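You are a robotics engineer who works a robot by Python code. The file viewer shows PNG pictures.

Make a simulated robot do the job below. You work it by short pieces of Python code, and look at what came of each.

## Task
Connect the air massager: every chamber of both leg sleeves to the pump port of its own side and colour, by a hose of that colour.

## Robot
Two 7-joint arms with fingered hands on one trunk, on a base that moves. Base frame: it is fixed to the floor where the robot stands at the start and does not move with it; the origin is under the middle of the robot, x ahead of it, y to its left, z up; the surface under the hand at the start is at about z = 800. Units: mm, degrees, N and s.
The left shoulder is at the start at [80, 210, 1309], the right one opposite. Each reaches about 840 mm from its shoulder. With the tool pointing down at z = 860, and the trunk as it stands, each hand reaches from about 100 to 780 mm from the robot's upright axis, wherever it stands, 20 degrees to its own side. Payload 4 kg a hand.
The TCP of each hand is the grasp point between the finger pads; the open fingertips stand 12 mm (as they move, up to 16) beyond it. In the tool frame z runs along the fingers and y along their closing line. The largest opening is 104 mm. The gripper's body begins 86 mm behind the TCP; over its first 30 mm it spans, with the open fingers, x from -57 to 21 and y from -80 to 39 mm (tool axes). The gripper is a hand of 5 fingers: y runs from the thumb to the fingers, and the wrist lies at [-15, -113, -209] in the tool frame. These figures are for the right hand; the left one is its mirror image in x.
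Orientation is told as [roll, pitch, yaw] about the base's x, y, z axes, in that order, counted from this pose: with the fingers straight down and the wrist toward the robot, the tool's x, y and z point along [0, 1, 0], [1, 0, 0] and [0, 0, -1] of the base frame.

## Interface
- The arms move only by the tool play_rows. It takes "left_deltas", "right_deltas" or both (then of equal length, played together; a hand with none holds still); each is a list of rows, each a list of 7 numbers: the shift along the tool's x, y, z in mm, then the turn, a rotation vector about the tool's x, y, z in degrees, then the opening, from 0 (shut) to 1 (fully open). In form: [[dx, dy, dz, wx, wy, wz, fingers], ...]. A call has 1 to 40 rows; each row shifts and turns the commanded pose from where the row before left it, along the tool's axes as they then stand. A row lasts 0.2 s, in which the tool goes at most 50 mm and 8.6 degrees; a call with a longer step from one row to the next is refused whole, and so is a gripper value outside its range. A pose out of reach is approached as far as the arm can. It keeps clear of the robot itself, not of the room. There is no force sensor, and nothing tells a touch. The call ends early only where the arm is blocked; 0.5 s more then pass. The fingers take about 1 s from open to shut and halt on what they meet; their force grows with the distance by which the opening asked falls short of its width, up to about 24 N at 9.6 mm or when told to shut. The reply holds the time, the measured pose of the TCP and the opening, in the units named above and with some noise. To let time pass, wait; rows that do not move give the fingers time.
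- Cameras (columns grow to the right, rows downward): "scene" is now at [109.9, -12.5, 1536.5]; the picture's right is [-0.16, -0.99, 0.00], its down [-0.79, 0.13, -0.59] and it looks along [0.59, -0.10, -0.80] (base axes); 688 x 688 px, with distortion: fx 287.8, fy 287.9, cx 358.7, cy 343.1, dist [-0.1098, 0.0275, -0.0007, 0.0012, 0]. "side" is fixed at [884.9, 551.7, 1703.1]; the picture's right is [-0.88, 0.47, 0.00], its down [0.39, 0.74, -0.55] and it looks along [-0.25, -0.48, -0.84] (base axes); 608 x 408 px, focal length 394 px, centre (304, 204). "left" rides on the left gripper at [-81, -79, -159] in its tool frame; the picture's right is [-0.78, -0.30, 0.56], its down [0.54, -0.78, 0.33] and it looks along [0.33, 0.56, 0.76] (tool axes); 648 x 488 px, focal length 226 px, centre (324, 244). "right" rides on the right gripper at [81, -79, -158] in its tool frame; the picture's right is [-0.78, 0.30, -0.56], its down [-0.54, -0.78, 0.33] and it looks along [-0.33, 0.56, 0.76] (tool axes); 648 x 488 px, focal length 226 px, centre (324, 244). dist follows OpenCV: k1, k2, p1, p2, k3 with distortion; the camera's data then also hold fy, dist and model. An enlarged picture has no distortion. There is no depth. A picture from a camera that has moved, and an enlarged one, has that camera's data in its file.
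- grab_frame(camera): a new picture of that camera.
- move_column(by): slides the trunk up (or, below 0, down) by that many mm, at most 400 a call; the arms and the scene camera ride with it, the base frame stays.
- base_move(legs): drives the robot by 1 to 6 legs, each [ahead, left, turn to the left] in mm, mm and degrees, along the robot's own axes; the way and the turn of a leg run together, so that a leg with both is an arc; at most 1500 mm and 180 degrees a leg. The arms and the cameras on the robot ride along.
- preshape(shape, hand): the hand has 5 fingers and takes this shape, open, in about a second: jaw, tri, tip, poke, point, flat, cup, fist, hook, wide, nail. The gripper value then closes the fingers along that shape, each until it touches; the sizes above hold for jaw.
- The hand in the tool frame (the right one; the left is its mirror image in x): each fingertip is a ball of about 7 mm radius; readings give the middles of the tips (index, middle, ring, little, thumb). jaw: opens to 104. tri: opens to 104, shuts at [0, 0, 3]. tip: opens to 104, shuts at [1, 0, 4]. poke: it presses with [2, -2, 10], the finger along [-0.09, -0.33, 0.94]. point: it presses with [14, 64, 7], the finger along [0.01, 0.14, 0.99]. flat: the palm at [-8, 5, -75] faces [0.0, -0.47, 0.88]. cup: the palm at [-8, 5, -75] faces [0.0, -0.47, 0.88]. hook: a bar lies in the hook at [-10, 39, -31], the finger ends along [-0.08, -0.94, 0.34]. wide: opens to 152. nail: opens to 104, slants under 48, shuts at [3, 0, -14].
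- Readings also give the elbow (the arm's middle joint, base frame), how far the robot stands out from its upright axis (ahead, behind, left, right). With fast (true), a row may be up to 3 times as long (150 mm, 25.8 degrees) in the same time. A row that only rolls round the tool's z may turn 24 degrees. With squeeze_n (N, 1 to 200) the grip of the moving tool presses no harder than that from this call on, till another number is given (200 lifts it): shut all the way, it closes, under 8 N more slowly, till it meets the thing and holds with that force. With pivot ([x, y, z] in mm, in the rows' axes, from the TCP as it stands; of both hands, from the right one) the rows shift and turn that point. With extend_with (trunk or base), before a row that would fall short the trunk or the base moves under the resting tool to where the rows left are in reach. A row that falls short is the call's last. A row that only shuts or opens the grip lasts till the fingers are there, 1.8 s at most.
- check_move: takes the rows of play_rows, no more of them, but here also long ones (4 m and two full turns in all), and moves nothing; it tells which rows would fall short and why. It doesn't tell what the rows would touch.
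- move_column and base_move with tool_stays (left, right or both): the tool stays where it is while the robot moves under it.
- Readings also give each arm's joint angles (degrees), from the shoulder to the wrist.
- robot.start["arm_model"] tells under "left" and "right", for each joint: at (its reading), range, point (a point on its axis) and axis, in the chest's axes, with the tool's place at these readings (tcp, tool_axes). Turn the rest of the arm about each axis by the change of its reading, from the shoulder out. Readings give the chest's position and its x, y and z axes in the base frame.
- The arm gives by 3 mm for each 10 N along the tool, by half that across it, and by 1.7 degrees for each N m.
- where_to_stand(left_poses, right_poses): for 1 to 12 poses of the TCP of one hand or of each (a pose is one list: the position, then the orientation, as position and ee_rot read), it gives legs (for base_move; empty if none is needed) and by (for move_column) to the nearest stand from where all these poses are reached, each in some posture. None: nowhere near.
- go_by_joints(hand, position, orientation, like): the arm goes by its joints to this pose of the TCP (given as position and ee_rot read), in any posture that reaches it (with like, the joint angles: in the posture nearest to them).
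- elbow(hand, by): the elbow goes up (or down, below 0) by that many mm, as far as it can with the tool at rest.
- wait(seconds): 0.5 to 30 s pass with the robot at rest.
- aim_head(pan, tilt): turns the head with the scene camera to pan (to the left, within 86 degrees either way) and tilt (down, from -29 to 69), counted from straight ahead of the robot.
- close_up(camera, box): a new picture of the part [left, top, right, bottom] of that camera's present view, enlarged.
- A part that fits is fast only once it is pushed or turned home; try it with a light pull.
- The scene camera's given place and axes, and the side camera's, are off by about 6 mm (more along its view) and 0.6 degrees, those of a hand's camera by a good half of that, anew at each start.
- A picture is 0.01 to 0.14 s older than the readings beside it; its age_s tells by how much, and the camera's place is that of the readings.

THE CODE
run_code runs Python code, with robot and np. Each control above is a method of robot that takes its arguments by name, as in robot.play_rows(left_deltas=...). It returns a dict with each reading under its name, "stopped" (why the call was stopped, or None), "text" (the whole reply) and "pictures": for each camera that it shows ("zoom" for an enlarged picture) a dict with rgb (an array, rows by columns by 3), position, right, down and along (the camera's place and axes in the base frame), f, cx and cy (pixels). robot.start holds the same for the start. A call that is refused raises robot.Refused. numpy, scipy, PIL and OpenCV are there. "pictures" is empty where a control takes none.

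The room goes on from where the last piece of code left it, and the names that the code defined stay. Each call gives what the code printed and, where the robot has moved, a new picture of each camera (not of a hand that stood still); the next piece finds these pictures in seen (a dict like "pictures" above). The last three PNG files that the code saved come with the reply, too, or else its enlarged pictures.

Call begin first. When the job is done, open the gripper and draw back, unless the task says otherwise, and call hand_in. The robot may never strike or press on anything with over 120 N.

Request:
begin()

```text
The code runs in /workdir/runs/start0.
time: 0.0
left_position: [498.6, 224.1, 1082.5]
left_ee_rot: [-0.1, 0.1, -0.1]
left_width: 103.9
left_shape: jaw
left_fingertips: [[-6.3, 58.2, 3.1], [10.4, 58.8, 4.1], [28.4, 60.1, 0.1], [42.4, 57.0, -18.3], [-0.3, -60.2, 2.1]]
left_joint angles: [8.9, 31.1, -3.7, 111.6, 5.2, -105.6, -1.9]
left_elbow: [217.7, 232.1, 1041.5]
right_position: [461.6, -173.1, 1110.5]
right_ee_rot: [0.0, 0.1, 0.0]
right_width: 103.4
right_shape: jaw
right_fingertips: [[6.7, 58.1, 2.6], [-10.9, 59.3, 4.2], [-28.0, 59.8, 0.6], [-42.7, 56.8, -18.9], [-0.1, -59.2, 2.2]]
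right_joint angles: [9.3, 34.0, -16.2, 119.7, 5.1, -115.4, 11.0]
right_elbow: [228.3, -238.9, 1052.2]
trunk travel left (down, up): [-684.0, 156.0]
robot x, y, heading: [0.2, 1.3, 0.1]
stands out: [575.0, 270.0, 288.0, 292.0]
chest position: [3.5, -0.5, 1308.2]
chest axes: [[1.0, 0.0, -0.0024], [0.0, 1.0, -0.0001], [0.0024, 0.0001, 1.0]]
head pan, tilt: [-9.4, 53.4]
at 0 s; pictures: scene, right, left, side
```

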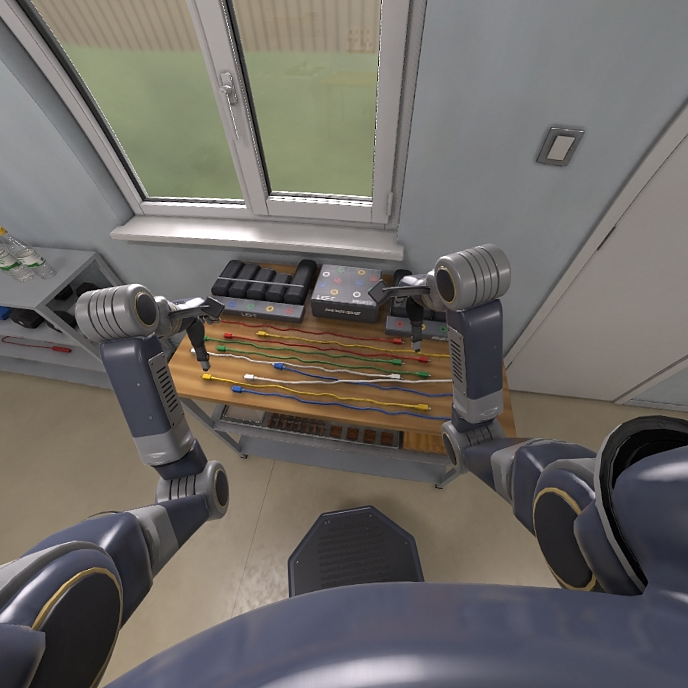

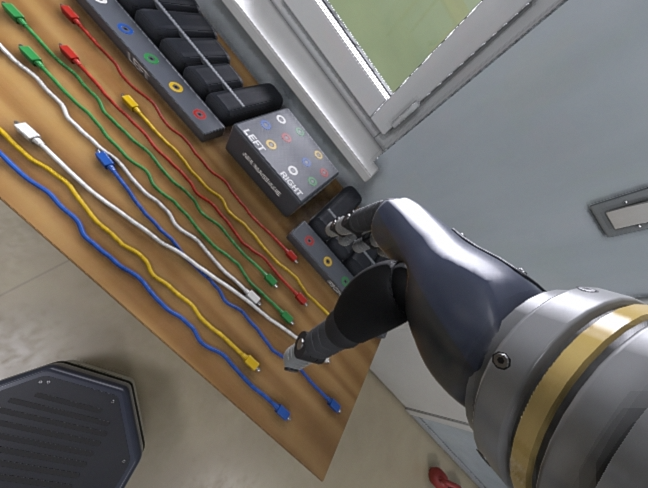

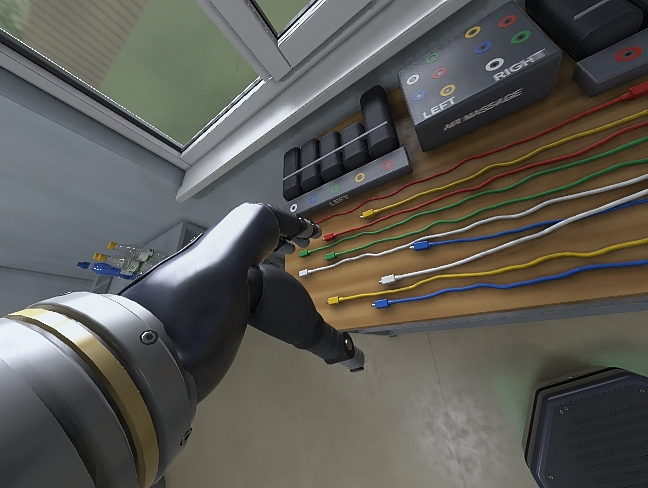

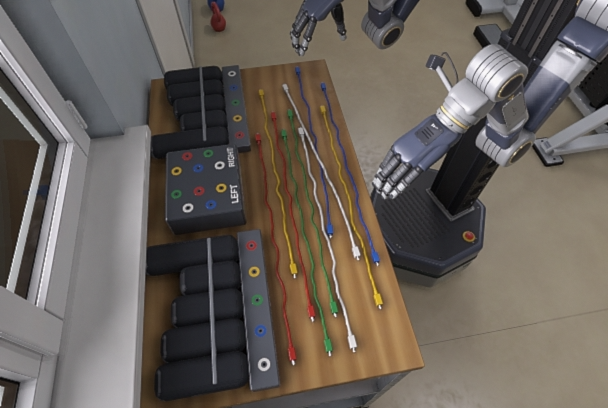

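```python
import cv2, time
from PIL import Image
print(robot.start.keys())
print(robot.start['arm_model'])
def save(img,name): Image.fromarray(np.asarray(img).astype(np.uint8)).save(name)
r=robot.close_up(camera='side',box=[140,40,440,400]); p=r['pictures']['zoom']; print({k:(v if k!='rgb' else v.shape) for k,v in p.items()}); save(p['rgb'],'a.png')
r=robot.close_up(camera='scene',box=[170,230,500,460]); p=r['pictures']['zoom']; print({k:(v if k!='rgb' else v.shape) for k,v in p.items()}); save(p['rgb'],'b.png')
r=robot.close_up(camera='left',box=[280,170,460,330]); p=r['pictures']['zoom']; print({k:(v if k!='rgb' else v.shape) for k,v in p.items()}); save(p['rgb'],'c.png')
print(r['text'])
```

```text
dict_keys(['stopped', 'text', 'time', 'left_position', 'left_ee_rot', 'left_width', 'left_shape', 'left_fingertips', 'left_joint angles', 'left_elbow', 'right_position', 'right_ee_rot', 'right_width', 'right_shape', 'right_fingertips', 'right_joint angles', 'right_elbow', 'trunk travel left (down, up)', 'robot x, y, heading', 'stands out', 'chest position', 'chest axes', 'head pan, tilt', 'pictures', 'arm_model'])
{'left': {'at': [8.87, 31.13, -3.74, 111.6, 5.21, -105.59, -1.94], 'range': [[-107.0, 107.0], [-66.0, 124.0], [-147.0, 147.0], [2.0, 147.0], [-164.0, 164.0], [-115.0, 115.0], [-172.0, 172.0]], 'point': [[76.6, 209.9, 70.3], [76.8, 209.9, 0.3], [123.0, 217.1, -76.6], [213.6, 232.5, -266.5], [255.8, 233.7, -177.9], [379.0, 240.5, -15.5], [421.4, 240.4, -71.2]], 'axis': [[-0.0024, -0.0001, 1.0], [0.1542, -0.988, 0.0003], [-0.513, -0.0798, 0.8547], [0.0989, -0.9945, -0.0335], [-0.604, -0.0332, -0.7963], [0.0267, -0.9994, 0.0214], [-0.605, 0.0009, 0.7962]], 'slides': [False, False, False, False, False, False, False], 'tcp': [493.3, 225.2, -224.3], 'tool_axes': [[0.0003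, 1.0, -0.0009], [1.0, -0.0003, 0.004], [0.004, -0.0009, -1.0]]}, 'right': {'at': [9.28, 33.98, -16.23, 119.67, 5.08, -115.4, 11.0], 'range': [[-107.0, 107.0], [-66.0, 124.0], [-147.0, 147.0], [2.0, 147.0], [-164.0, 164.0], [-115.0, 115.0], [-172.0, 172.0]], 'point': [[76.6, -210.1, 70.3], [76.8, -210.1, 0.3], [126.6, -218.2, -74.2], [226.3, -240.1, -258.9], [251.3, -223.4, -165.5], [342.5, -188.2, 13.5], [384.8, -188.2, -42.2]], 'axis': [[0.0024, 0.0001, -1.0], [-0.1613, -0.9869, -0.0005], [0.5536, -0.0901, -0.8279], [0.0734, -0.985, 0.1563], [0.4467, 0.1726, 0.8779], [0.1521, -0.9816, 0.1156], [0.6048, -0.0001, -0.7963]], 'slides': [False, False, False, False, False, False, False], 'tcp': [456.7, -173.2, -195.3], 'tool_axes': [[-0.0001, 1.0, -0.0002], [1.0, 0.0001, 0.0038], [0.0038, -0.0002, -1.0]]}}
{'position': array([ 884.9,  551.7, 1703.1]), 'right': array([-0.8848,  0.466 ,  0.    ]), 'down': array([ 0.3906,  0.7417, -0.5453]), 'along': array([-0.2541, -0.4825, -0.8382]), 'f': 446.9, 'cx': 319.9, 'cy': 185.9, 'age_s': 0.031, 'rgb': (408, 608, 3)}
{'position': array([ 109.9,  -12.5, 1536.5]), 'right': array([-1.635e-01, -9.865e-01,  5.000e-04]), 'down': array([-0.7937,  0.1313, -0.594 ]), 'along': array([ 0.586 , -0.0975, -0.8044]), 'f': 566.8, 'cx': 397.6, 'cy': 339.4, 'age_s': 0.032, 'rgb': (688, 688, 3)}
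{'position': array([ 419.8,  145.9, 1242. ]), 'right': array([-0.2961, -0.7767, -0.556 ]), 'down': array([-0.7769,  0.5344, -0.3329]), 'along': array([ 0.5557,  0.3333, -0.7616]), 'f': 687.8, 'cx': 183.7, 'cy': 225.7, 'age_s': 0.038, 'rgb': (488, 648, 3)}
3.05 times; it has an f, cx and cy of its own
at 0 s; pictures: a.png, b.png, c.png
```

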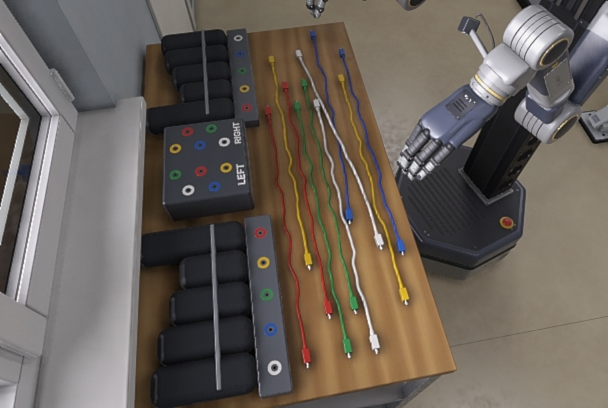

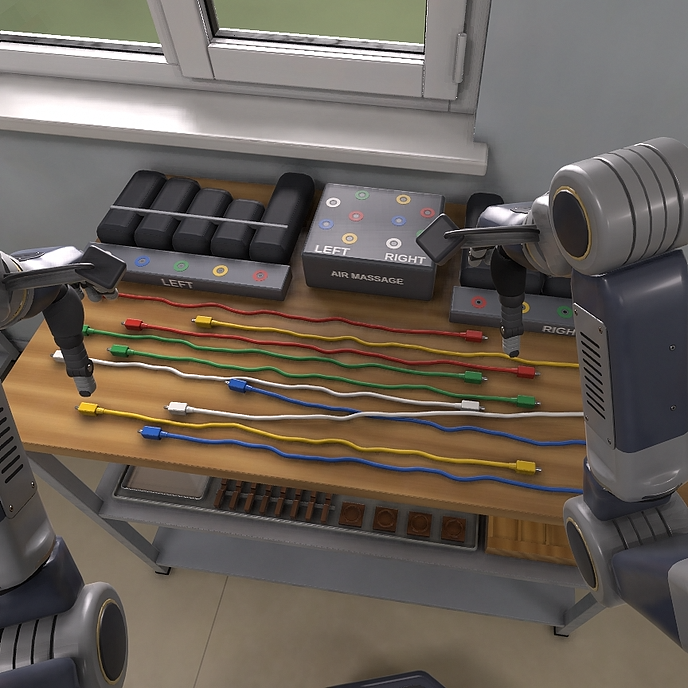

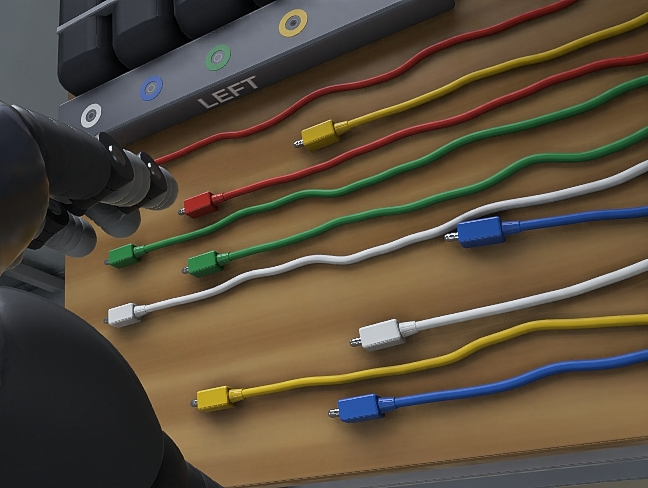

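```python
def zoom(cam,box,name=None):
    r=robot.close_up(camera=cam,box=[int(b) for b in box]); p=r['pictures']['zoom']
    if name: save(p['rgb'],name)
    return p
z1=zoom('left',[365,255,465,330],'a.png')
z2=zoom('left',[395,10,565,150],'b.png')
z3=zoom('side',[150,135,270,235],'c.png')
```

```text
at 0 s; pictures: a.png, b.png, c.png
```

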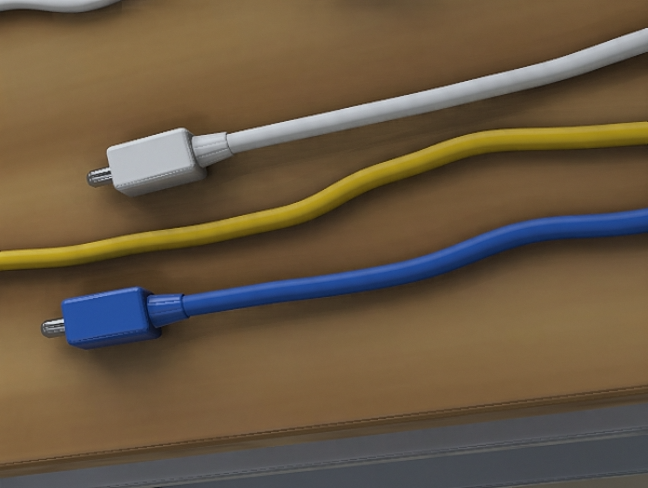

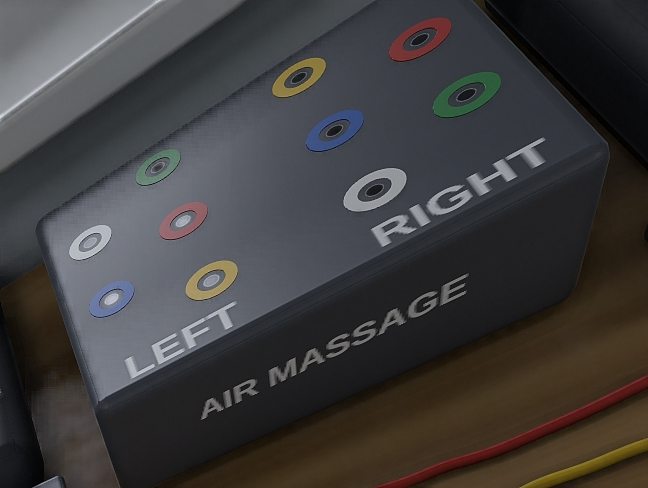

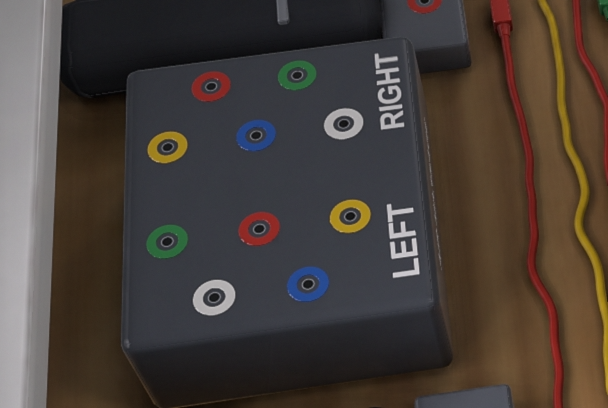

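```python
from scipy.spatial.transform import Rotation as Rot
np.set_printoptions(precision=2,suppress=True,linewidth=160)
R0=np.array([[0,1,0],[1,0,0],[0,0,-1.]]).T
def e2R(e): return Rot.from_euler('xyz',e,degrees=True).as_matrix()@R0
def R2e(R): return Rot.from_matrix(R@R0.T).as_euler('xyz',degrees=True)
def proj(p,X):
    d=np.asarray(X,float)-p['position']; z=d@p['along']
    x=d@p['right']/z; y=d@p['down']/z
    if p.get('dist') is not None:
        k1,k2,p1,p2,k3=p['dist']; r2=x*x+y*y; s=1+k1*r2+k2*r2*r2+k3*r2**3
        x,y=x*s+2*p1*x*y+p2*(r2+2*x*x), y*s+p1*(r2+2*y*y)+2*p2*x*y
    return np.stack([p['cx']+p['f']*x,p['cy']+p.get('fy',p['f'])*y],-1)
def ray(p,uv):
    x=(uv[0]-p['cx'])/p['f']; y=(uv[1]-p['cy'])/p.get('fy',p['f'])
    if p.get('dist') is not None:
        q=cv2.undistortPoints(np.array([[[x,y]]],float),np.eye(3),np.array(p['dist'],float))[0,0]; x,y=q
    d=p['along']+x*p['right']+y*p['down']; return d/np.linalg.norm(d)
def onz(p,uv,z):
    d=ray(p,uv); return p['position']+d*(z-p['position'][2])/d[2]
def tri(obs):
    A=np.zeros((3,3));b=np.zeros(3)
    for p,uv in obs:
        d=ray(p,uv); M=np.eye(3)-np.outer(d,d); A+=M; b+=M@p['position']
    X=np.linalg.solve(A,b)
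    return X,[np.linalg.norm(np.cross(ray(p,uv),X-p['position'])) for p,uv in obs]
for nm,a,b in [('LW',(90,242),(213,297)),('LB',(111,299),(307,284)),('LY',(211,281),(350,215)),('LR',(183,220),(259,228)),('LG',(157,167),(167,241)),('RY',(299,77),(167,147)),('RB',(333,131),(255,135)),('RW',(374,190),(343,123)),('RR',(420,39),(211,86)),('RG',(467,95),(297,75))]:
    print(nm,tri([(z2,a),(z3,b)]))
for sh in ['tri','nail','tip']:
    r=robot.preshape(shape=sh,hand='left'); print(sh,r['left_fingertips'],r['left_width'])
r=robot.play_rows(left_deltas=[[0,0,0,0,0,0,0.16]]); print(r['text'])
z=zoom('side',[350,90,480,220],'a.png')
```

```text
LW (array([894.42, -28.59, 896.95]), [np.float64(4.42150638632664), np.float64(4.421506386326646)])
LB (array([841.84, -11.74, 896.82]), [np.float64(4.166693740698096), np.float64(4.166693740698179)])
LY (array([801.02, -45.88, 897.87]), [np.float64(4.474643193343523), np.float64(4.474643193343453)])
LR (array([853.68, -62.62, 897.91]), [np.float64(4.402768500929752), np.float64(4.402768500929843)])
LG (array([906.23, -78.97, 897.85]), [np.float64(4.781443583535626), np.float64(4.781443583535638)])
RY (array([ 884.3 , -148.07,  897.85]), [np.float64(4.9629356388262975), np.float64(4.962935638826352)])
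RB (array([ 832.04, -130.88,  898.27]), [np.float64(5.096505971635104), np.float64(5.096505971635196)])
RW (array([ 779.26, -114.25,  898.61]), [np.float64(4.727512264152126), np.float64(4.7275122641522245)])
RR (array([ 843.96, -181.98,  898.55]), [np.float64(5.163443064973865), np.float64(5.163443064974042)])
RG (array([ 791.53, -165.37,  898.33]), [np.float64(4.940494243240842), np.float64(4.940494243240972)])
tri [[-7.7, 57.9, 2.8], [9.5, 59.4, 3.4], [24.8, -7.7, -50.0], [36.2, -9.2, -54.2], [-0.3, -60.2, 2.1]] 102.3
nail [[-0.1, 56.5, 3.0], [9.1, -3.6, -41.6], [25.5, -6.5, -55.3], [36.4, -7.7, -60.7], [-0.3, -60.2, 2.1]] 102.2
tip [[-0.1, 56.5, 3.0], [9.3, -4.3, -46.5], [25.5, -6.5, -55.3], [36.4, -7.7, -60.7], [-0.6, -60.1, 1.8]] 101.9
time: 5.4
left_position: [498.0, 224.7, 1083.0]
left_ee_rot: [-0.1, 0.1, -0.1]
left_width: 16.6
left_shape: tip
left_fingertips: [[0.0, 14.5, 3.4], [9.3, -4.3, -46.5], [25.5, -6.5, -55.3], [36.4, -8.2, -61.9], [0.7, -16.4, 3.3]]
left_joint angles: [8.8, 31.2, -3.7, 111.7, 5.2, -105.9, -1.9]
left_elbow: [218.7, 229.5, 1042.2]
right_position: [461.8, -172.9, 1110.9]
right_ee_rot: [0.0, 0.1, 0.0]
right_width: 103.4
right_shape: jaw
right_fingertips: [[6.7, 58.1, 2.6], [-10.9, 59.3, 4.2], [-28.0, 59.8, 0.6], [-42.7, 56.8, -18.9], [-0.1, -59.2, 2.2]]
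right_joint angles: [9.2, 34.1, -16.2, 119.6, 5.1, -115.5, 11.1]
right_elbow: [230.4, -239.9, 1047.9]
left joints allow a turn about the tool's z of: [200.0, -200.0]
trunk travel left (down, up): [-684.0, 156.0]
robot x, y, heading: [0.2, 1.3, 0.1]
stands out: [540.0, 270.0, 288.0, 292.0]
chest position: [3.5, -0.5, 1308.2]
chest axes: [[1.0, 0.0, -0.0024], [0.0, 1.0, -0.0001], [0.0024, 0.0001, 1.0]]
head pan, tilt: [-9.4, 53.4]
at 5 s; pictures: scene, left, side, a.png
```

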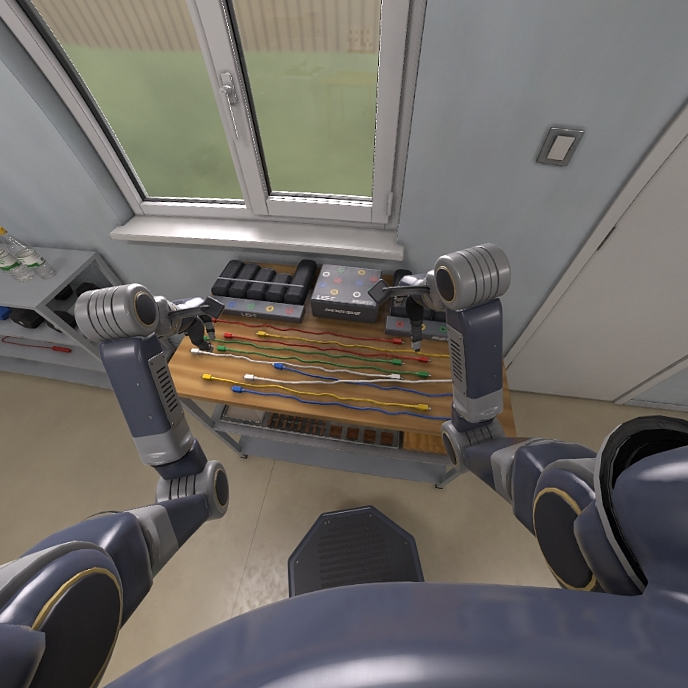

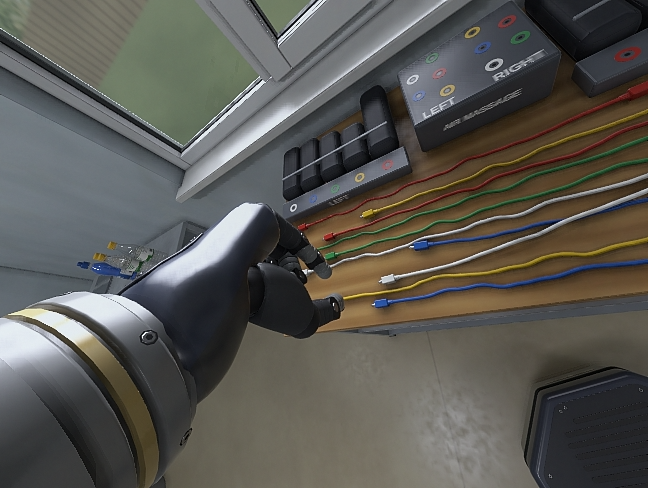

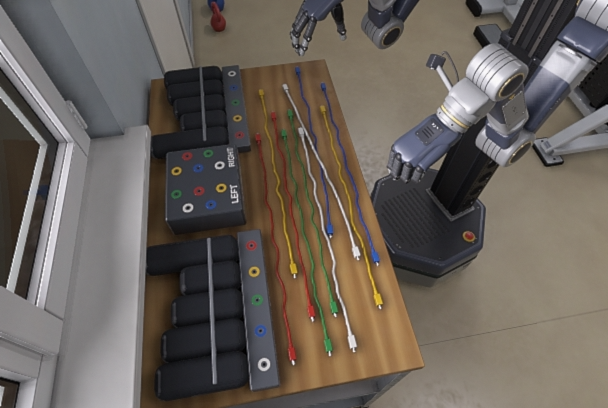

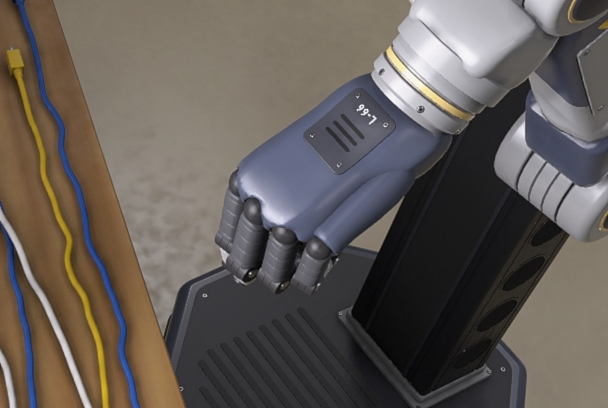

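```python
S=robot.start['pictures']
print({k:(v if k!='rgb' else v.shape) for k,v in S['scene'].items()})
sc,sd,lf,rt=S['scene'],S['side'],S['left'],S['right']
print('LS white',tri([(sd,(264,364)),(lf,(293,208))]))
print('LS red',tri([(sd,(251,245)),(lf,(388,166)),(rt,(199,114))]))
print('LS yellow',tri([(sd,(254,271)),(lf,(360,178)),(rt,(176,87))]))
print('RS red',tri([(sd,(238,134)),(lf,(628,53)),(rt,(309,241))]))
print('table FR',tri([(sd,(325,59)),(rt,(321,480))]))
print('blue L',tri([(sd,(375,257)),(lf,(381,303)),(sc,(237,389))]))
print('yellow L',tri([(sd,(378,299)),(lf,(335,300)),(sc,(206,376))]))
for nm,uv in [('FL',(422,367)),('FR',(325,59)),('BR',(150,80)),('BL',(141,405))]: print(nm,onz(sd,uv,800))
print('sill front right',tri([(sc,(402,251)),(sd,(149,126))]))
for z in (950,980,1000): print(z,onz(sc,(402,251),z),onz(sc,(112,233),z),onz(sd,(149,126),z),onz(sd,(140,400),z))
for nm,uv in [('RS w',(231,73)),('RS b',(233,87)),('RS g',(235,102)),('RS y',(236,118)),('RS r',(238,134))]: print(nm,onz(sd,uv,830))
```

```text
{'position': array([ 109.9,  -12.5, 1536.5]), 'right': array([-0.16, -0.99,  0.  ]), 'down': array([-0.79,  0.13, -0.59]), 'along': array([ 0.59, -0.1 , -0.8 ]), 'f': 287.8, 'cx': 358.7, 'cy': 343.1, 'fy': 287.9, 'dist': array([-0.11,  0.03, -0.  ,  0.  ,  0.  ]), 'model': 'radial', 'age_s': 0.032, 'rgb': (688, 688, 3)}
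LS white (array([878.42, 368.34, 841.72]), [np.float64(3.126000299890315), np.float64(3.126000299890384)])
LS red (array([792.75, 104.91, 839.51]), [np.float64(4.440900707709749), np.float64(5.160314837330473), np.float64(1.0816706849711237)])
LS yellow (array([814.26, 169.87, 840.04]), [np.float64(3.2389959060915534), np.float64(4.4800071116046665), np.float64(1.5497486129085867)])
RS red (array([ 682.62, -242.35,  841.35]), [np.float64(7.674565148660174), np.float64(7.580182966101284), np.float64(4.924736819440382)])
table FR (array([ 283.79, -432.71,  842.01]), [np.float64(1.5978484784498745), np.float64(1.5978484784499227)])
blue L (array([534.44, 264.52, 819.3 ]), [np.float64(2.616342039463165), np.float64(3.873634589805562), np.float64(5.568891938596413)])
yellow L (array([587.13, 356.96, 821.36]), [np.float64(2.3710162763503466), np.float64(4.196737565610813), np.float64(6.451059097277831)])
FL [581.42 520.77 800.  ]
FR [ 254.86 -482.78  800.  ]
BR [ 842.42 -664.36  800.  ]
BL [1136.35  311.36  800.  ]
sill front right (array([ 902.09, -293.34,  943.81]), [np.float64(0.2902436354291104), np.float64(0.2902436354292196)])
950 [ 894.18 -290.68  950.  ] [1239.24  804.56  950.  ] [ 901.86 -286.04  950.  ] [1094.06  342.84  950.  ]
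980 [ 854.06 -276.45  980.  ] [1181.47  762.77  980.  ] [ 901.19 -252.67  980.  ] [1085.73  351.16  980.  ]
1000 [ 827.32 -266.97 1000.  ] [1142.96  734.91 1000.  ] [ 900.74 -230.42 1000.  ] [1080.17  356.71 1000.  ]
RS w [ 592.47 -531.57  830.  ]
RS b [ 612.95 -463.52  830.  ]
RS g [ 634.03 -395.01  830.  ]
RS y [ 658.27 -327.92  830.  ]
RS r [ 678.41 -263.44  830.  ]
at 5 s; pictures: none, as the robot has not moved
```

```python
ang=np.radians(-18.0)
U=np.array([np.cos(ang),np.sin(ang),0]);V=np.array([-np.sin(ang),np.cos(ang),0]);Z=np.array([0,0,1.])
T=np.stack([U,V,Z],1)
def uvz(X): return np.asarray(X)@T
def xyz(q): return np.asarray(q,float)@T.T
print('feet',uvz(onz(sc,(243,457),0)),uvz(onz(sc,(440,487),0)))
for z in (100,150,200,250): print(z,'base front',onz(sc,(321,513),z),onz(sc,(372,506),z),'shelf',uvz(onz(sc,(330,467),z)), onz(sd,(371,195),z))
for z in (800,810,820): print('table edge',z,uvz(onz(sc,(300,413),z)),uvz(onz(sc,(430,433),z)),uvz(onz(sd,(422,367),z)),uvz(onz(lf,(500,318),z)),uvz(onz(rt,(321,480),z)))
z=zoom('scene',[200,380,500,620],'a.png')
```

```text
feet [399.21 683.94   0.  ] [ 410.54 -341.54    0.  ]
100 base front [257.26 132.95 100.  ] [249.98 -96.33 100.  ] shelf [407.55 205.93 100.  ] [  82.41 -264.16  100.  ]
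150 base front [252.13 127.88 150.  ] [245.1  -93.41 150.  ] shelf [397.13 199.53 150.  ] [ 107.44 -238.71  150.  ]
200 base front [247.   122.82 200.  ] [240.23 -90.49 200.  ] shelf [386.72 193.13 200.  ] [ 132.47 -213.26  200.  ]
250 base front [241.87 117.76 250.  ] [235.35 -87.57 250.  ] shelf [376.31 186.73 250.  ] [ 157.5  -187.82  250.  ]
table edge 800 [388.19 225.84 800.  ] [ 384.46 -125.47  800.  ] [392.04 674.95 800.  ] [386.82 244.35 800.  ] [ 403.3  -357.16  800.  ]
table edge 810 [384.39 223.07 810.  ] [ 380.72 -123.46  810.  ] [395.13 676.31 810.  ] [386.08 244.9  810.  ] [ 403.09 -348.89  810.  ]
table edge 820 [380.59 220.31 820.  ] [ 376.97 -121.46  820.  ] [398.22 677.68 820.  ] [385.34 245.44 820.  ] [ 402.88 -340.63  820.  ]
at 5 s; pictures: a.png
```

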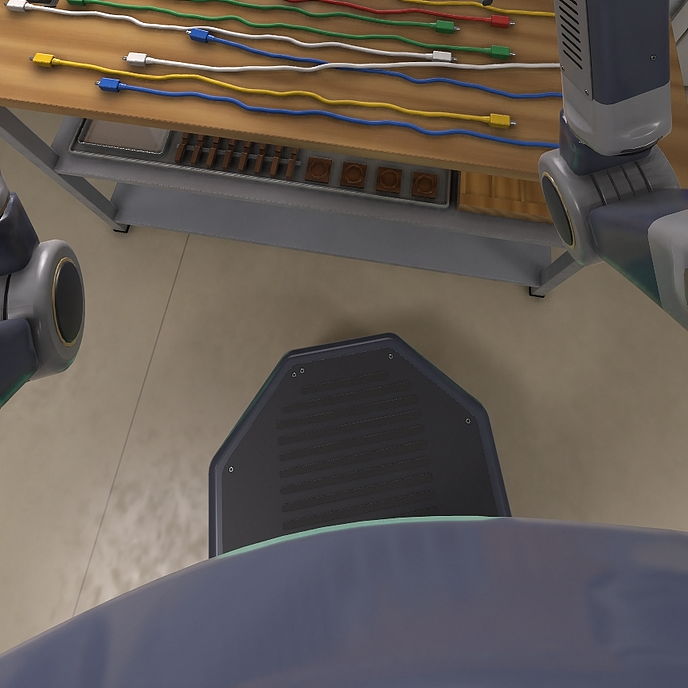

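```python
r=robot.preshape(shape='tip',hand='right')
r=robot.base_move(legs=[[0,0,-18.1],[0,162,0],[88,0,0]])
print(r['text'])
print(uvz([*r['robot x, y, heading'][:2],0]))
r=robot.aim_head(pan=0,tilt=52)
```

```text
time: 10.2
left_position: [679.3, 191.3, 1082.6]
left_ee_rot: [-0.1, 0.1, -18.0]
left_width: 16.9
left_shape: tip
left_fingertips: [[0.0, 14.5, 3.4], [9.3, -4.3, -46.5], [24.5, -7.4, -55.9], [36.4, -7.5, -60.9], [0.7, -16.4, 3.3]]
left_joint angles: [8.9, 31.1, -3.7, 111.9, 5.2, -105.9, -1.9]
left_elbow: [415.3, 289.7, 1042.8]
right_position: [522.7, -176.2, 1111.2]
right_ee_rot: [-0.1, 0.1, -18.0]
right_width: 103.9
right_shape: tip
right_fingertips: [[0.2, 58.0, 0.9], [-9.8, -3.2, -46.1], [-25.4, -8.0, -55.1], [-35.4, -7.4, -60.7], [-0.4, -60.6, 1.6]]
right_joint angles: [9.3, 34.0, -16.2, 119.7, 5.1, -115.5, 11.0]
right_elbow: [280.4, -165.3, 1050.6]
trunk travel left (down, up): [-684.0, 156.0]
robot x, y, heading: [136.2, 131.0, -17.9]
stands out: [540.0, 270.0, 288.0, 292.0]
chest position: [140.1, 130.7, 1308.1]
chest axes: [[0.951, -0.3091, -0.0028], [0.3091, 0.951, -0.0001], [0.0027, -0.0008, 1.0]]
head pan, tilt: [-9.4, 53.4]
[ 89.05 166.68   0.  ]
at 11 s; pictures: scene, right, left, side
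```

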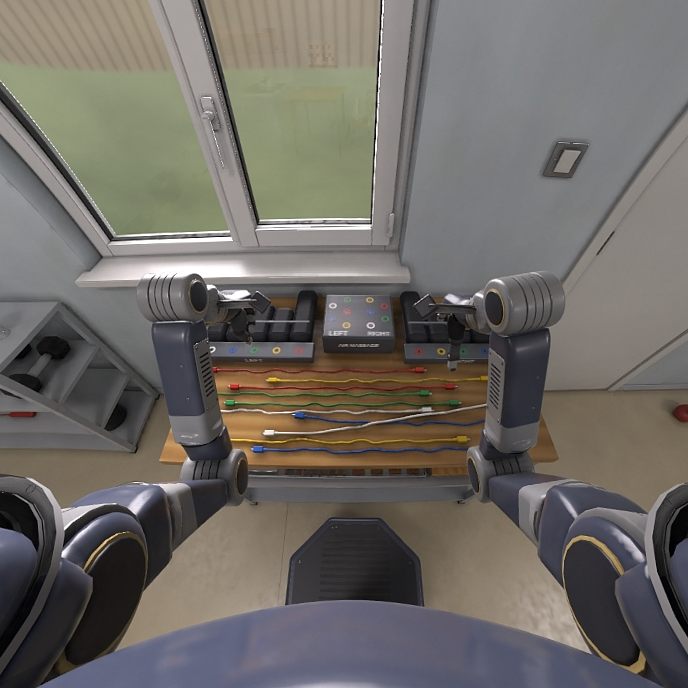

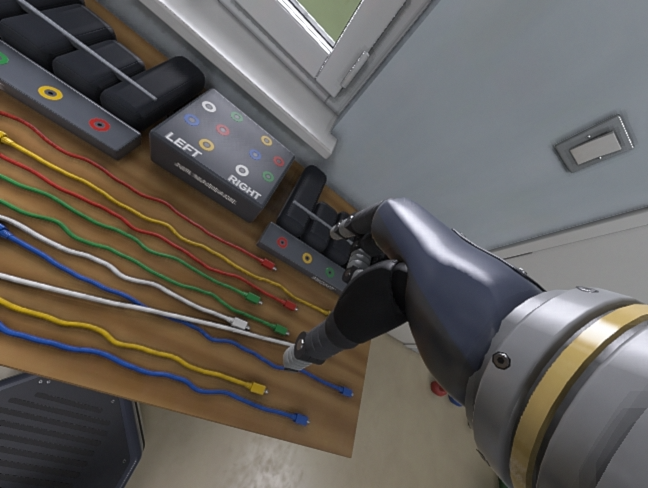

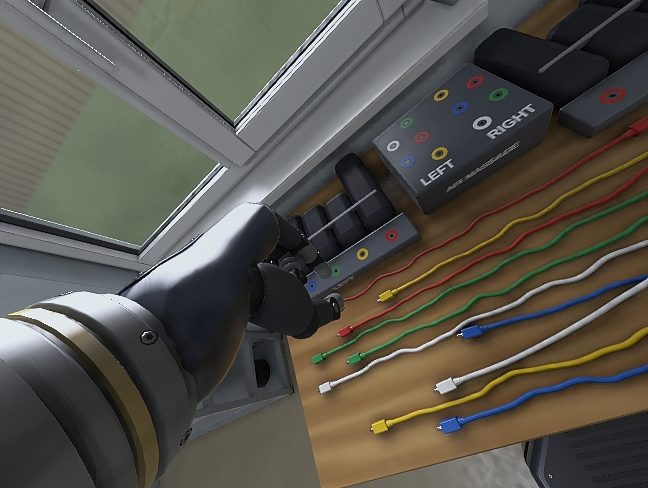

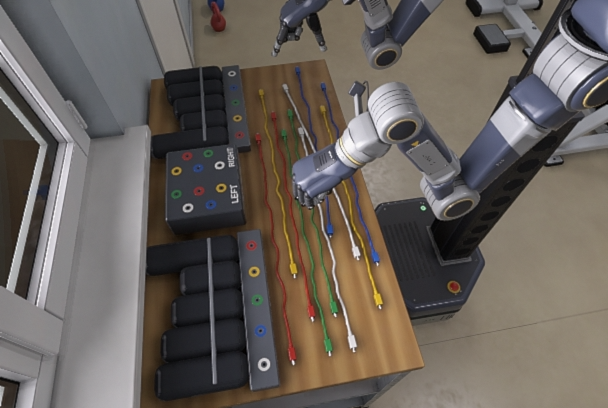

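```python
HANDS=('left','right'); SG={'left':1,'right':-1}
def Rz(a): return Rot.from_euler('z',a,degrees=True).as_matrix()
def Rx(a): return Rot.from_euler('x',a,degrees=True).as_matrix()
def Ry(a): return Rot.from_euler('y',a,degrees=True).as_matrix()
def ori(yaw=0,roll=0,pitch=0): return Rz(yaw)@Ry(pitch)@Rx(roll)@R0
def pose_of(r,h): return uvz(r[h+'_position']), T.T@e2R(r[h+'_ee_rot'])
def readings(n=6):
    return [robot.grab_frame(camera='side') for i in range(n)]
def avgpose(rs,h):
    ps=[pose_of(r,h) for r in rs]
    return np.mean([p for p,_ in ps],0), Rot.from_matrix(np.array([R for _,R in ps])).mean().as_matrix()
r=robot.grab_frame(camera='left'); print(r.keys()); 
r=robot.close_up(camera='left',box=[0,0,100,100]); print(r.keys())
t=time.time(); rs=[robot.wait(seconds=0.5) for i in range(8)]; print(time.time()-t)
print(np.std([r['left_position'] for r in rs],0),np.std([r['left_ee_rot'] for r in rs],0))
t=time.time(); rs=[robot.grab_frame(camera='left') for i in range(4)]; print(time.time()-t)
for r in rs: print(r['pictures']['left']['position'],r.get('left_position'))
```

```text
dict_keys(['stopped', 'text', 'taken', 'pictures'])
dict_keys(['stopped', 'text', '4.88 times; it has an f, cx and cy of its own', 'pictures'])
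6.779165983200073
[0. 0. 0.] [0. 0. 0.]
5.27249550819397
[ 580.8  140.5 1241.7] None
[ 580.8  140.5 1241.7] None
[ 580.8  140.5 1241.7] None
[ 580.8  140.5 1241.7] None
at 15 s; pictures: scene, side, 020_zoom.png
```

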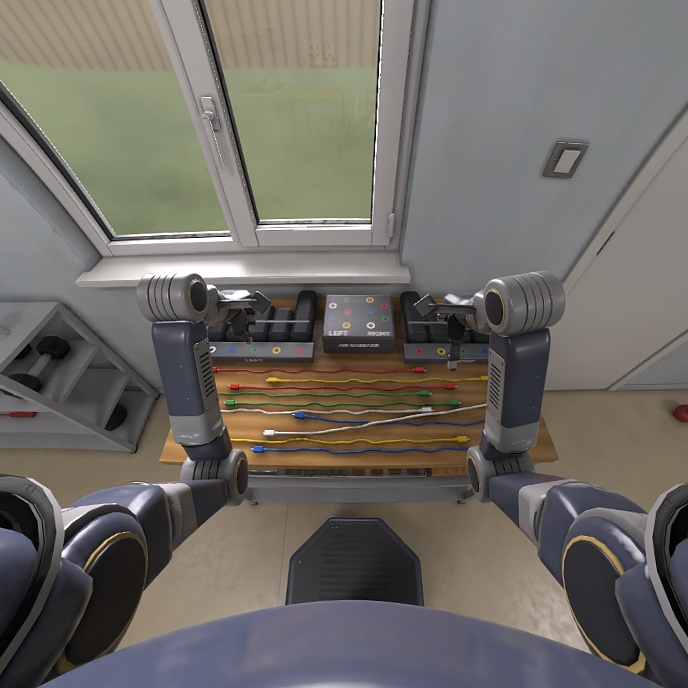

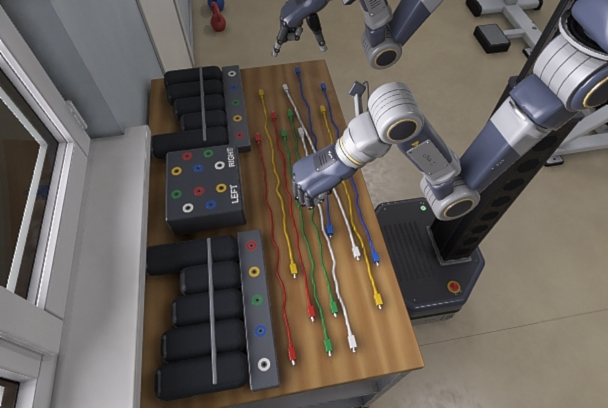

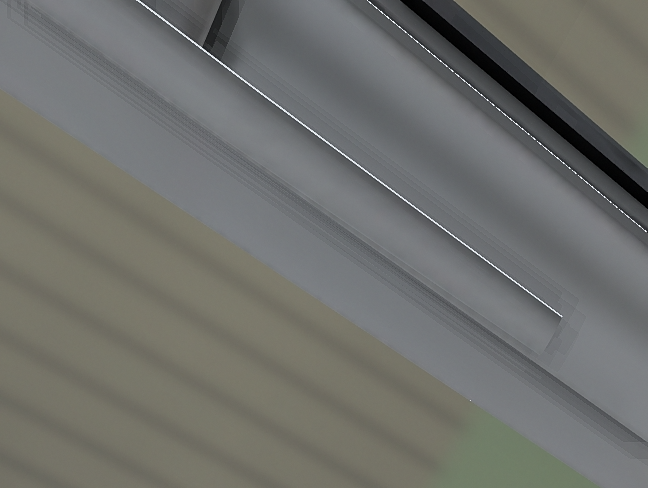

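```python
ST={'r':robot.wait(seconds=0.5)}
CMD={h:pose_of(ST['r'],h) for h in HANDS}
GRIP={'left':0.16,'right':1.0}
def cur(h): return pose_of(ST['r'],h)
def sync(hs=HANDS):
    for h in hs: CMD[h]=cur(h)
def upd(r):
    if 'left_position' in r: ST['r']=r
    if r.get('stopped'): print('STOPPED:',r['stopped'])
    return r
def interp(p0,Ra,p1,Rb,n):
    rv=Rot.from_matrix(Ra.T@Rb).as_rotvec()
    return [(p0+(p1-p0)*(i+1)/n, Ra@Rot.from_rotvec(rv*(i+1)/n).as_matrix()) for i in range(n)]
def nsteps(a,b,step,rstep):
    return max(1,int(np.ceil(np.linalg.norm(b[0]-a[0])/step-1e-6)),int(np.ceil(np.degrees(Rot.from_matrix(a[1].T@b[1]).magnitude())/rstep-1e-6)))
def mkrows(start,poses,g):
    rows=[];p,R=start
    for q,Q in poses:
        rows.append([float(x) for x in [*(R.T@(q-p)),*Rot.from_matrix(R.T@Q).as_rotvec(degrees=True),g]]); p,R=q,Q
    return rows
def move(left=None,right=None,step=30,rstep=6,resync=True,check=False,**kw):
    tg={h:(np.array(t[0],float),np.array(t[1],float)) for h,t in (('left',left),('right',right)) if t is not None}
    n=max(nsteps(CMD[h],tg[h],step,rstep) for h in tg)
    paths={h:interp(*CMD[h],*tg[h],n) for h in tg}
    if check:
        return robot.check_move(**{h+'_deltas':mkrows(CMD[h],paths[h],GRIP[h]) for h in tg})
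    for i in range(0,n,40):
        r=upd(robot.play_rows(**{h+'_deltas':mkrows(CMD[h],paths[h][i:i+40],GRIP[h]) for h in tg},**kw))
        for h in tg: CMD[h]=paths[h][i:i+40][-1]
        if r.get('stopped'):
            sync(tg.keys()); return r
    for h in tg:
        e=np.linalg.norm(cur(h)[0]-tg[h][0]); a=np.degrees(Rot.from_matrix(cur(h)[1].T@tg[h][1]).magnitude())
        if resync and (e>3 or a>1.5): print('off target',h,cur(h)[0]-tg[h][0],round(a,1)); print([l for l in r['text'].split('\n') if 'short' in l or 'reach' in l])
    if resync: sync(tg.keys())
    return r
def grip(left=None,right=None,**kw):
    d={}
    for h,g in (('left',left),('right',right)):
        if g is not None: GRIP[h]=float(g); d[h+'_deltas']=[[0,0,0,0,0,0,float(g)]]
    return upd(robot.play_rows(**d,**kw))
def status():
    r=ST['r']
    for h in HANDS:
        p,R=cur(h); print(h,p,'rpy',R2e(R),'w',r[h+'_width'],'q',r[h+'_joint angles'],'elbow',uvz(r[h+'_elbow']))
    print('chest',uvz(r['chest position']),'t',r['time'])
# cameras in the table frame, with corrections
CORR={c:np.zeros(6) for c in ('left','right','scene','side')}
def camT(p,name):
    q=dict(p)
    for k in ('position','right','down','along'): q[k]=uvz(p[k])
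    M=np.stack([q['right'],q['down'],q['along']],1); u_,s_,vt=np.linalg.svd(M); q['M0']=u_@vt; q['p0']=q['position'].copy(); q['name']=name
    return applycorr(q)
def applycorr(q,c=None):
    c=CORR[q['name']] if c is None else c
    M=q['M0']@Rot.from_rotvec(np.radians(c[3:])).as_matrix()
    q=dict(q); q['position']=q['p0']+q['M0']@c[:3]; q['right'],q['down'],q['along']=M.T
    return q
def grab(cam): return camT(robot.grab_frame(camera=cam)['pictures'][cam],cam)
SIZE={'left':(648,488),'right':(648,488),'scene':(688,688),'side':(608,408)}
def zoomb(cam,box,name=None):
    p=camT(robot.close_up(camera=cam,box=[int(round(b)) for b in box])['pictures']['zoom'],cam)
    if name: save(p['rgb'],name)
    return p
def zoomat(cam,pts,pad=15,name=None,base=None,minw=None):
    b=base or grab(cam); W,H=SIZE[cam]
    uv=proj(b,np.atleast_2d(pts)); lo=uv.min(0)-pad; hi=uv.max(0)+pad; c=(lo+hi)/2
    w=max(hi[0]-lo[0],(hi[1]-lo[1])*W/H,minw or W/6); w=min(w,W); h=w*H/W
    c=np.clip(c,[w/2,h/2],[W-w/2,H-h/2])
    return zoomb(cam,[c[0]-w/2,c[1]-h/2,c[0]+w/2,c[1]+h/2],name)
def rectify(p,c,z,half=(25,25),s=6):
    # top view: u up, v to the left
    nu,nv=int(2*half[0]*s),int(2*half[1]*s)
    uu=c[0]+half[0]-(np.arange(nu)+.5)/s; vv=c[1]+half[1]-(np.arange(nv)+.5)/s
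    X=np.stack([*np.meshgrid(uu,vv,indexing='ij'),np.full((nu,nv),float(z))],-1)
    m=proj(p,X).astype(np.float32)-PIXOFF
    m[((X-p['position'])@p['along'])<=0]=-10
    return cv2.remap(p['rgb'],m[...,0],m[...,1],cv2.INTER_CUBIC)
PIXOFF=np.float32(0.5)
from scipy.ndimage import map_coordinates, gaussian_filter1d
def sample(p,X):
    m=proj(p,X)-PIXOFF; im=p['rgb'].astype(float)
    return np.stack([map_coordinates(im[...,k],[m[...,1],m[...,0]],order=1,cval=np.nan) for k in range(3)],-1)
PORT={'pLW':(894.42,-28.59),'pLB':(841.84,-11.74),'pLY':(801.02,-45.88),'pLR':(853.68,-62.62),'pLG':(906.23,-78.97),'pRY':(884.3,-148.07),'pRB':(832.04,-130.88),'pRW':(779.26,-114.25),'pRR':(843.96,-181.98),'pRG':(791.53,-165.37)}
PORT={k:uvz([*v,897.]) for k,v in PORT.items()}
for i,c in enumerate('RYGBW'):
    PORT['sL'+c]=np.array([721.5,344.7+69*i,840.]); PORT['sR'+c]=np.array([722,-19.5-69*i,840.])
print(PORT)
zz=zoomat('left',[PORT[k] for k in PORT if k[0]=='p'],name='a.png')
save(rectify(zz,(831,168),897,(90,110),4),'b.png')
```

```text
{'pLW': array([859.48, 249.2 , 897.  ]), 'pLB': array([804.27, 248.98, 897.  ]), 'pLY': array([775.99, 203.89, 897.  ]), 'pLR': array([831.25, 204.25, 897.  ]), 'pLG': array([886.28, 204.94, 897.  ]), 'pRY': array([886.78, 132.44, 897.  ]), 'pRB': array([831.76, 132.64, 897.  ]), 'pRW': array([776.43, 132.15, 897.  ]), 'pRR': array([858.89,  87.72, 897.  ]), 'pRG': array([803.89,  87.32, 897.  ]), 'sLR': array([721.5, 344.7, 840. ]), 'sRR': array([722. , -19.5, 840. ]), 'sLY': array([721.5, 413.7, 840. ]), 'sRY': array([722. , -88.5, 840. ]), 'sLG': array([721.5, 482.7, 840. ]), 'sRG': array([ 722. , -157.5,  840. ]), 'sLB': array([721.5, 551.7, 840. ]), 'sRB': array([ 722. , -226.5,  840. ]), 'sLW': array([721.5, 620.7, 840. ]), 'sRW': array([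 722. , -295.5,  840. ])}
at 16 s; pictures: scene, side, a.png, b.png
```

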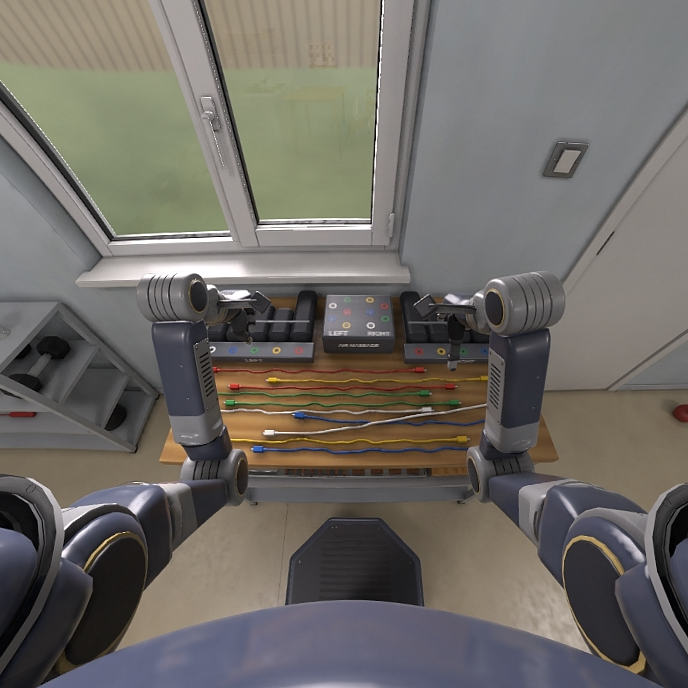

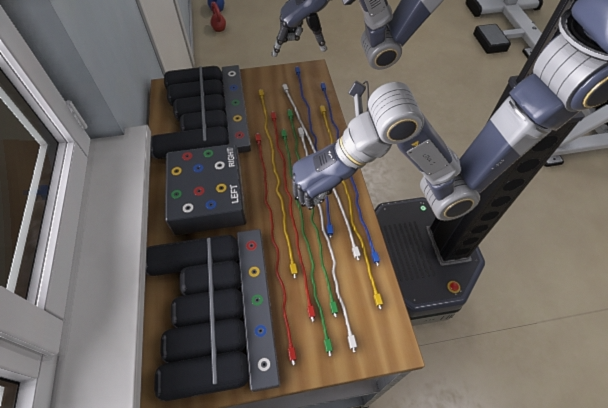

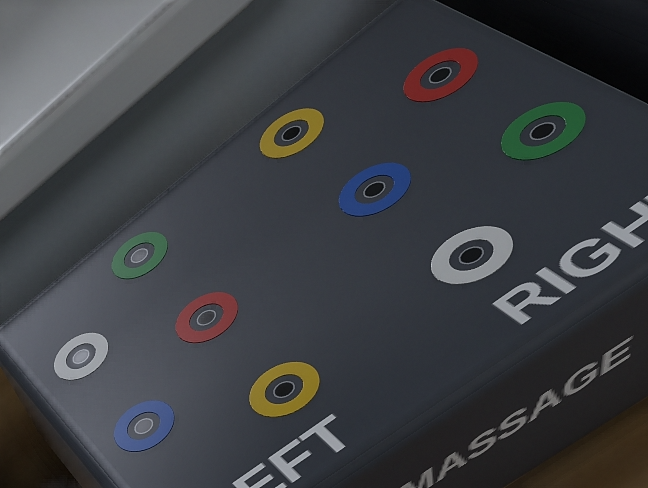

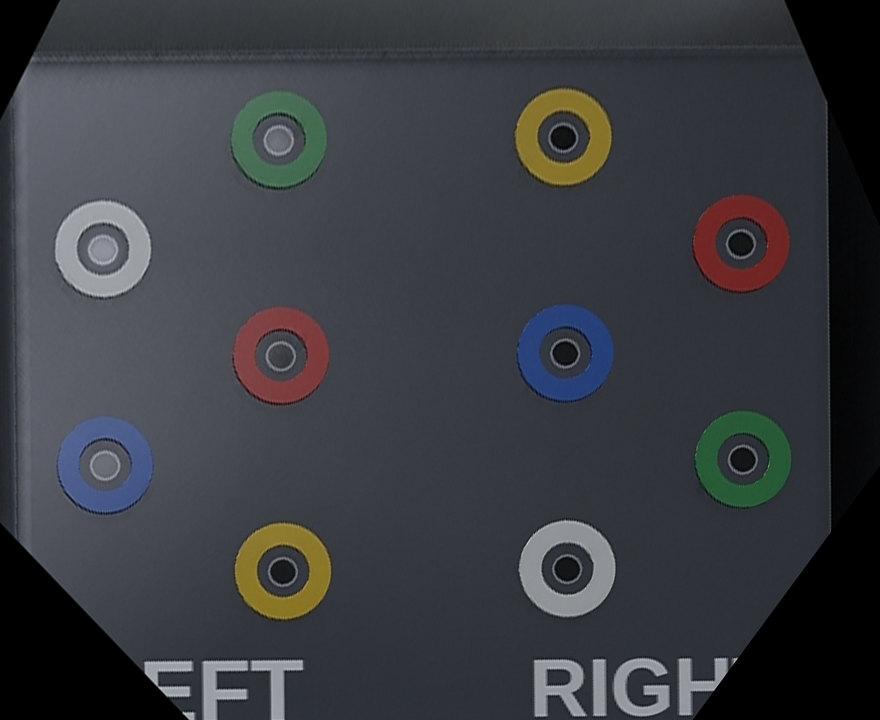

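```python
from scipy.optimize import least_squares
AM=robot.start['arm_model']
def fk(h,q,pts=False):
    m=AM[h]; R=np.eye(3); t=np.zeros(3); P=[]
    for i in range(7):
        a=np.array(m['axis'][i]); a/=np.linalg.norm(a); p=np.array(m['point'][i])
        P.append(R@p+t)
        Ri=Rot.from_rotvec(a*np.radians(q[i]-m['at'][i])).as_matrix()
        t=R@(p-Ri@p)+t; R=R@Ri
    out=(R@np.array(m['tcp'])+t, R@np.array(m['tool_axes']).T)
    return out+(P,) if pts else out
def chest(dz=0):
    r=ST['r']; return uvz(r['chest position'])+[0,0,dz], T.T@np.array(r['chest axes']).T
def fkw(h,q,dz=0):
    c,C=chest(dz); p,R,P=fk(h,q,True); return c+C@p,C@R,[c+C@x for x in P]
for h in HANDS:
    p,R,P=fkw(h,ST['r'][h+'_joint angles']); print(p,cur(h)[0],R2e(R),P[3],uvz(ST['r'][h+'_elbow']))
def ik(h,p,R,q0=None,dz=0,w=0.02):
    q0=np.array(ST['r'][h+'_joint angles'] if q0 is None else q0,float); rg=np.array(AM[h]['range'])
    mid=rg.mean(1); hw=(rg[:,1]-rg[:,0])/2
    def f(q):
        a,A,_=fkw(h,q,dz)
        return np.r_[a-p,3*Rot.from_matrix(A.T@R).as_rotvec(degrees=True),w*(q-q0)*0.3,((q-mid)/hw)**3*1.0]
    s=least_squares(f,np.clip(q0,rg[:,0]+.1,rg[:,1]-.1),bounds=(rg[:,0],rg[:,1]))
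    return s.x,np.linalg.norm(s.fun[:6]),fkw(h,s.x,dz)[2][3]
th=50
for dz in (0,-100):
  print('dz',dz)
  for nm,p,R in [('pick near',(430,400,815),ori(0,th)),('pick far',(650,560,815),ori(0,th)),('pick mid',(530,320,815),ori(0,th)),
               ('sLW',(721,620,855),ori(0,th-90)),('sLR',(721,345,855),ori(0,th-90)),('sLW y30',(721,620,855),ori(30,th-90)),('sLR y30',(721,345,855),ori(30,th-90)),
               ('pLG',(886,205,912),ori(0,th-90)),('pLG y30',(886,205,912),ori(30,th-90)),('pLG y60',(886,205,912),ori(60,th-90)),('pRY y60',(886,132,912),ori(60,th-90)),('pRR y60',(859,88,912),ori(60,th-90)),('pRW y60',(776,132,912),ori(60,th-90)),('pRY y90',(886,132,912),ori(90,th-90))]:
    q,e,el=ik('left',np.array(p,float),R,dz=dz); print(nm,q.round(),round(e,1),el.round())
```

```text
[ 584.07  392.55 1083.85] [ 586.72  391.89 1082.5 ] [-0.09  0.05  0.07] [ 305.52  399.62 1042.09] [ 305.45  403.86 1042.8 ]
[ 549.07   -6.35 1112.69] [ 551.41   -6.21 1111.  ] [ 0.   -0.03 -0.04] [ 318.42  -73.06 1049.83] [ 317.76  -70.56 1050.6 ]
dz 0
pick near [  56.   32. -136.   89.  -26. -102.   63.] 0.0 [ 252.  525. 1061.]
pick far [ 19.  19. -21.  57. -54. -44.  16.] 0.0 [ 242.  409. 1019.]
pick mid [-20.   9. -24.  68. -56. -82.  38.] 0.0 [ 202.  374. 1010.]
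sLW [ 40.  61.  25.   2.  34. -58. -54.] 36.8 [ 369.  534. 1148.]
sLR [  8.  36.  16.  42.  44. -58. -27.] 0.0 [ 327.  393. 1054.]
sLW y30 [ 34.  47.  25.  24.  38. -50. -31.] 0.0 [ 347.  485. 1092.]
sLR y30 [  1.  20.   7.  64.  22. -35.  22.] 0.0 [ 252.  376. 1020.]
pLG [ -5.  66.  23.   2.  33. -26. -20.] 39.5 [ 433.  346. 1168.]
pLG y30 [-11.  65.  -4.   2.   0. -14.  58.] 7.2 [ 428.  329. 1163.]
pLG y60 [-19.  65. -28.   2. -30. -34. 133.] 17.4 [ 423.  300. 1167.]
pRY y60 [-24.  65. -27.   2. -32. -35. 137.] 39.3 [ 415.  275. 1168.]
pRR y60 [-29.  65. -28.   2. -32. -38. 141.] 36.4 [ 405.  255. 1168.]
pRW y60 [-30.  46.  -6.  35. -45. -56. 127.] 0.0 [ 346.  276. 1087.]
pRY y90 [-28.  67. -24.   2. -33. -50. 155.] 80.6 [ 410.  257. 1174.]
dz -100
pick near [ -6. -19. -26. 109. -66. -79.  18.] 0.0 [ 57. 398. 931.]
pick far [ 15.  18. -14.  77. -42. -55.  -6.] 0.0 [239. 401. 918.]
pick mid [-25.   9. -17.  87. -56. -91.  21.] 0.0 [198. 370. 910.]
sLW [ 41.  70.  23.   2.  32. -70. -46.] 12.4 [ 382.  552. 1088.]
sLR [ 10.  35.   7.  61.  41. -69.  -9.] 0.0 [325. 403. 953.]
sLW y30 [ 31.  45.  19.  48.  33. -64. -12.] 0.0 [342. 474. 983.]
sLR y30 [  1.  22.   6.  80.  15. -53.  32.] 0.0 [263. 377. 924.]
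pLG [ -4.  75.  19.   2.  28. -38.  -9.] 15.2 [ 453.  353. 1112.]
pLG y30 [-12.  62.   5.  27.  -3. -36.  53.] 0.0 [ 418.  323. 1049.]
pLG y60 [-18.  67. -12.  17. -32. -49. 115.] 0.0 [ 426.  296. 1074.]
pRY y60 [-26.  75. -26.   2. -25. -45. 127.] 12.4 [ 430.  261. 1113.]
pRR y60 [-31.  75. -27.   2. -25. -49. 131.] 10.6 [ 419.  239. 1114.]
pRW y60 [-32.  48.  -1.  51. -42. -68. 112.] 0.0 [348. 267. 994.]
pRY y90 [-30.  75. -25.   2. -30. -60. 149.] 58.4 [ 422.  244. 1115.]
at 16 s; pictures: none, as the robot has not moved
```

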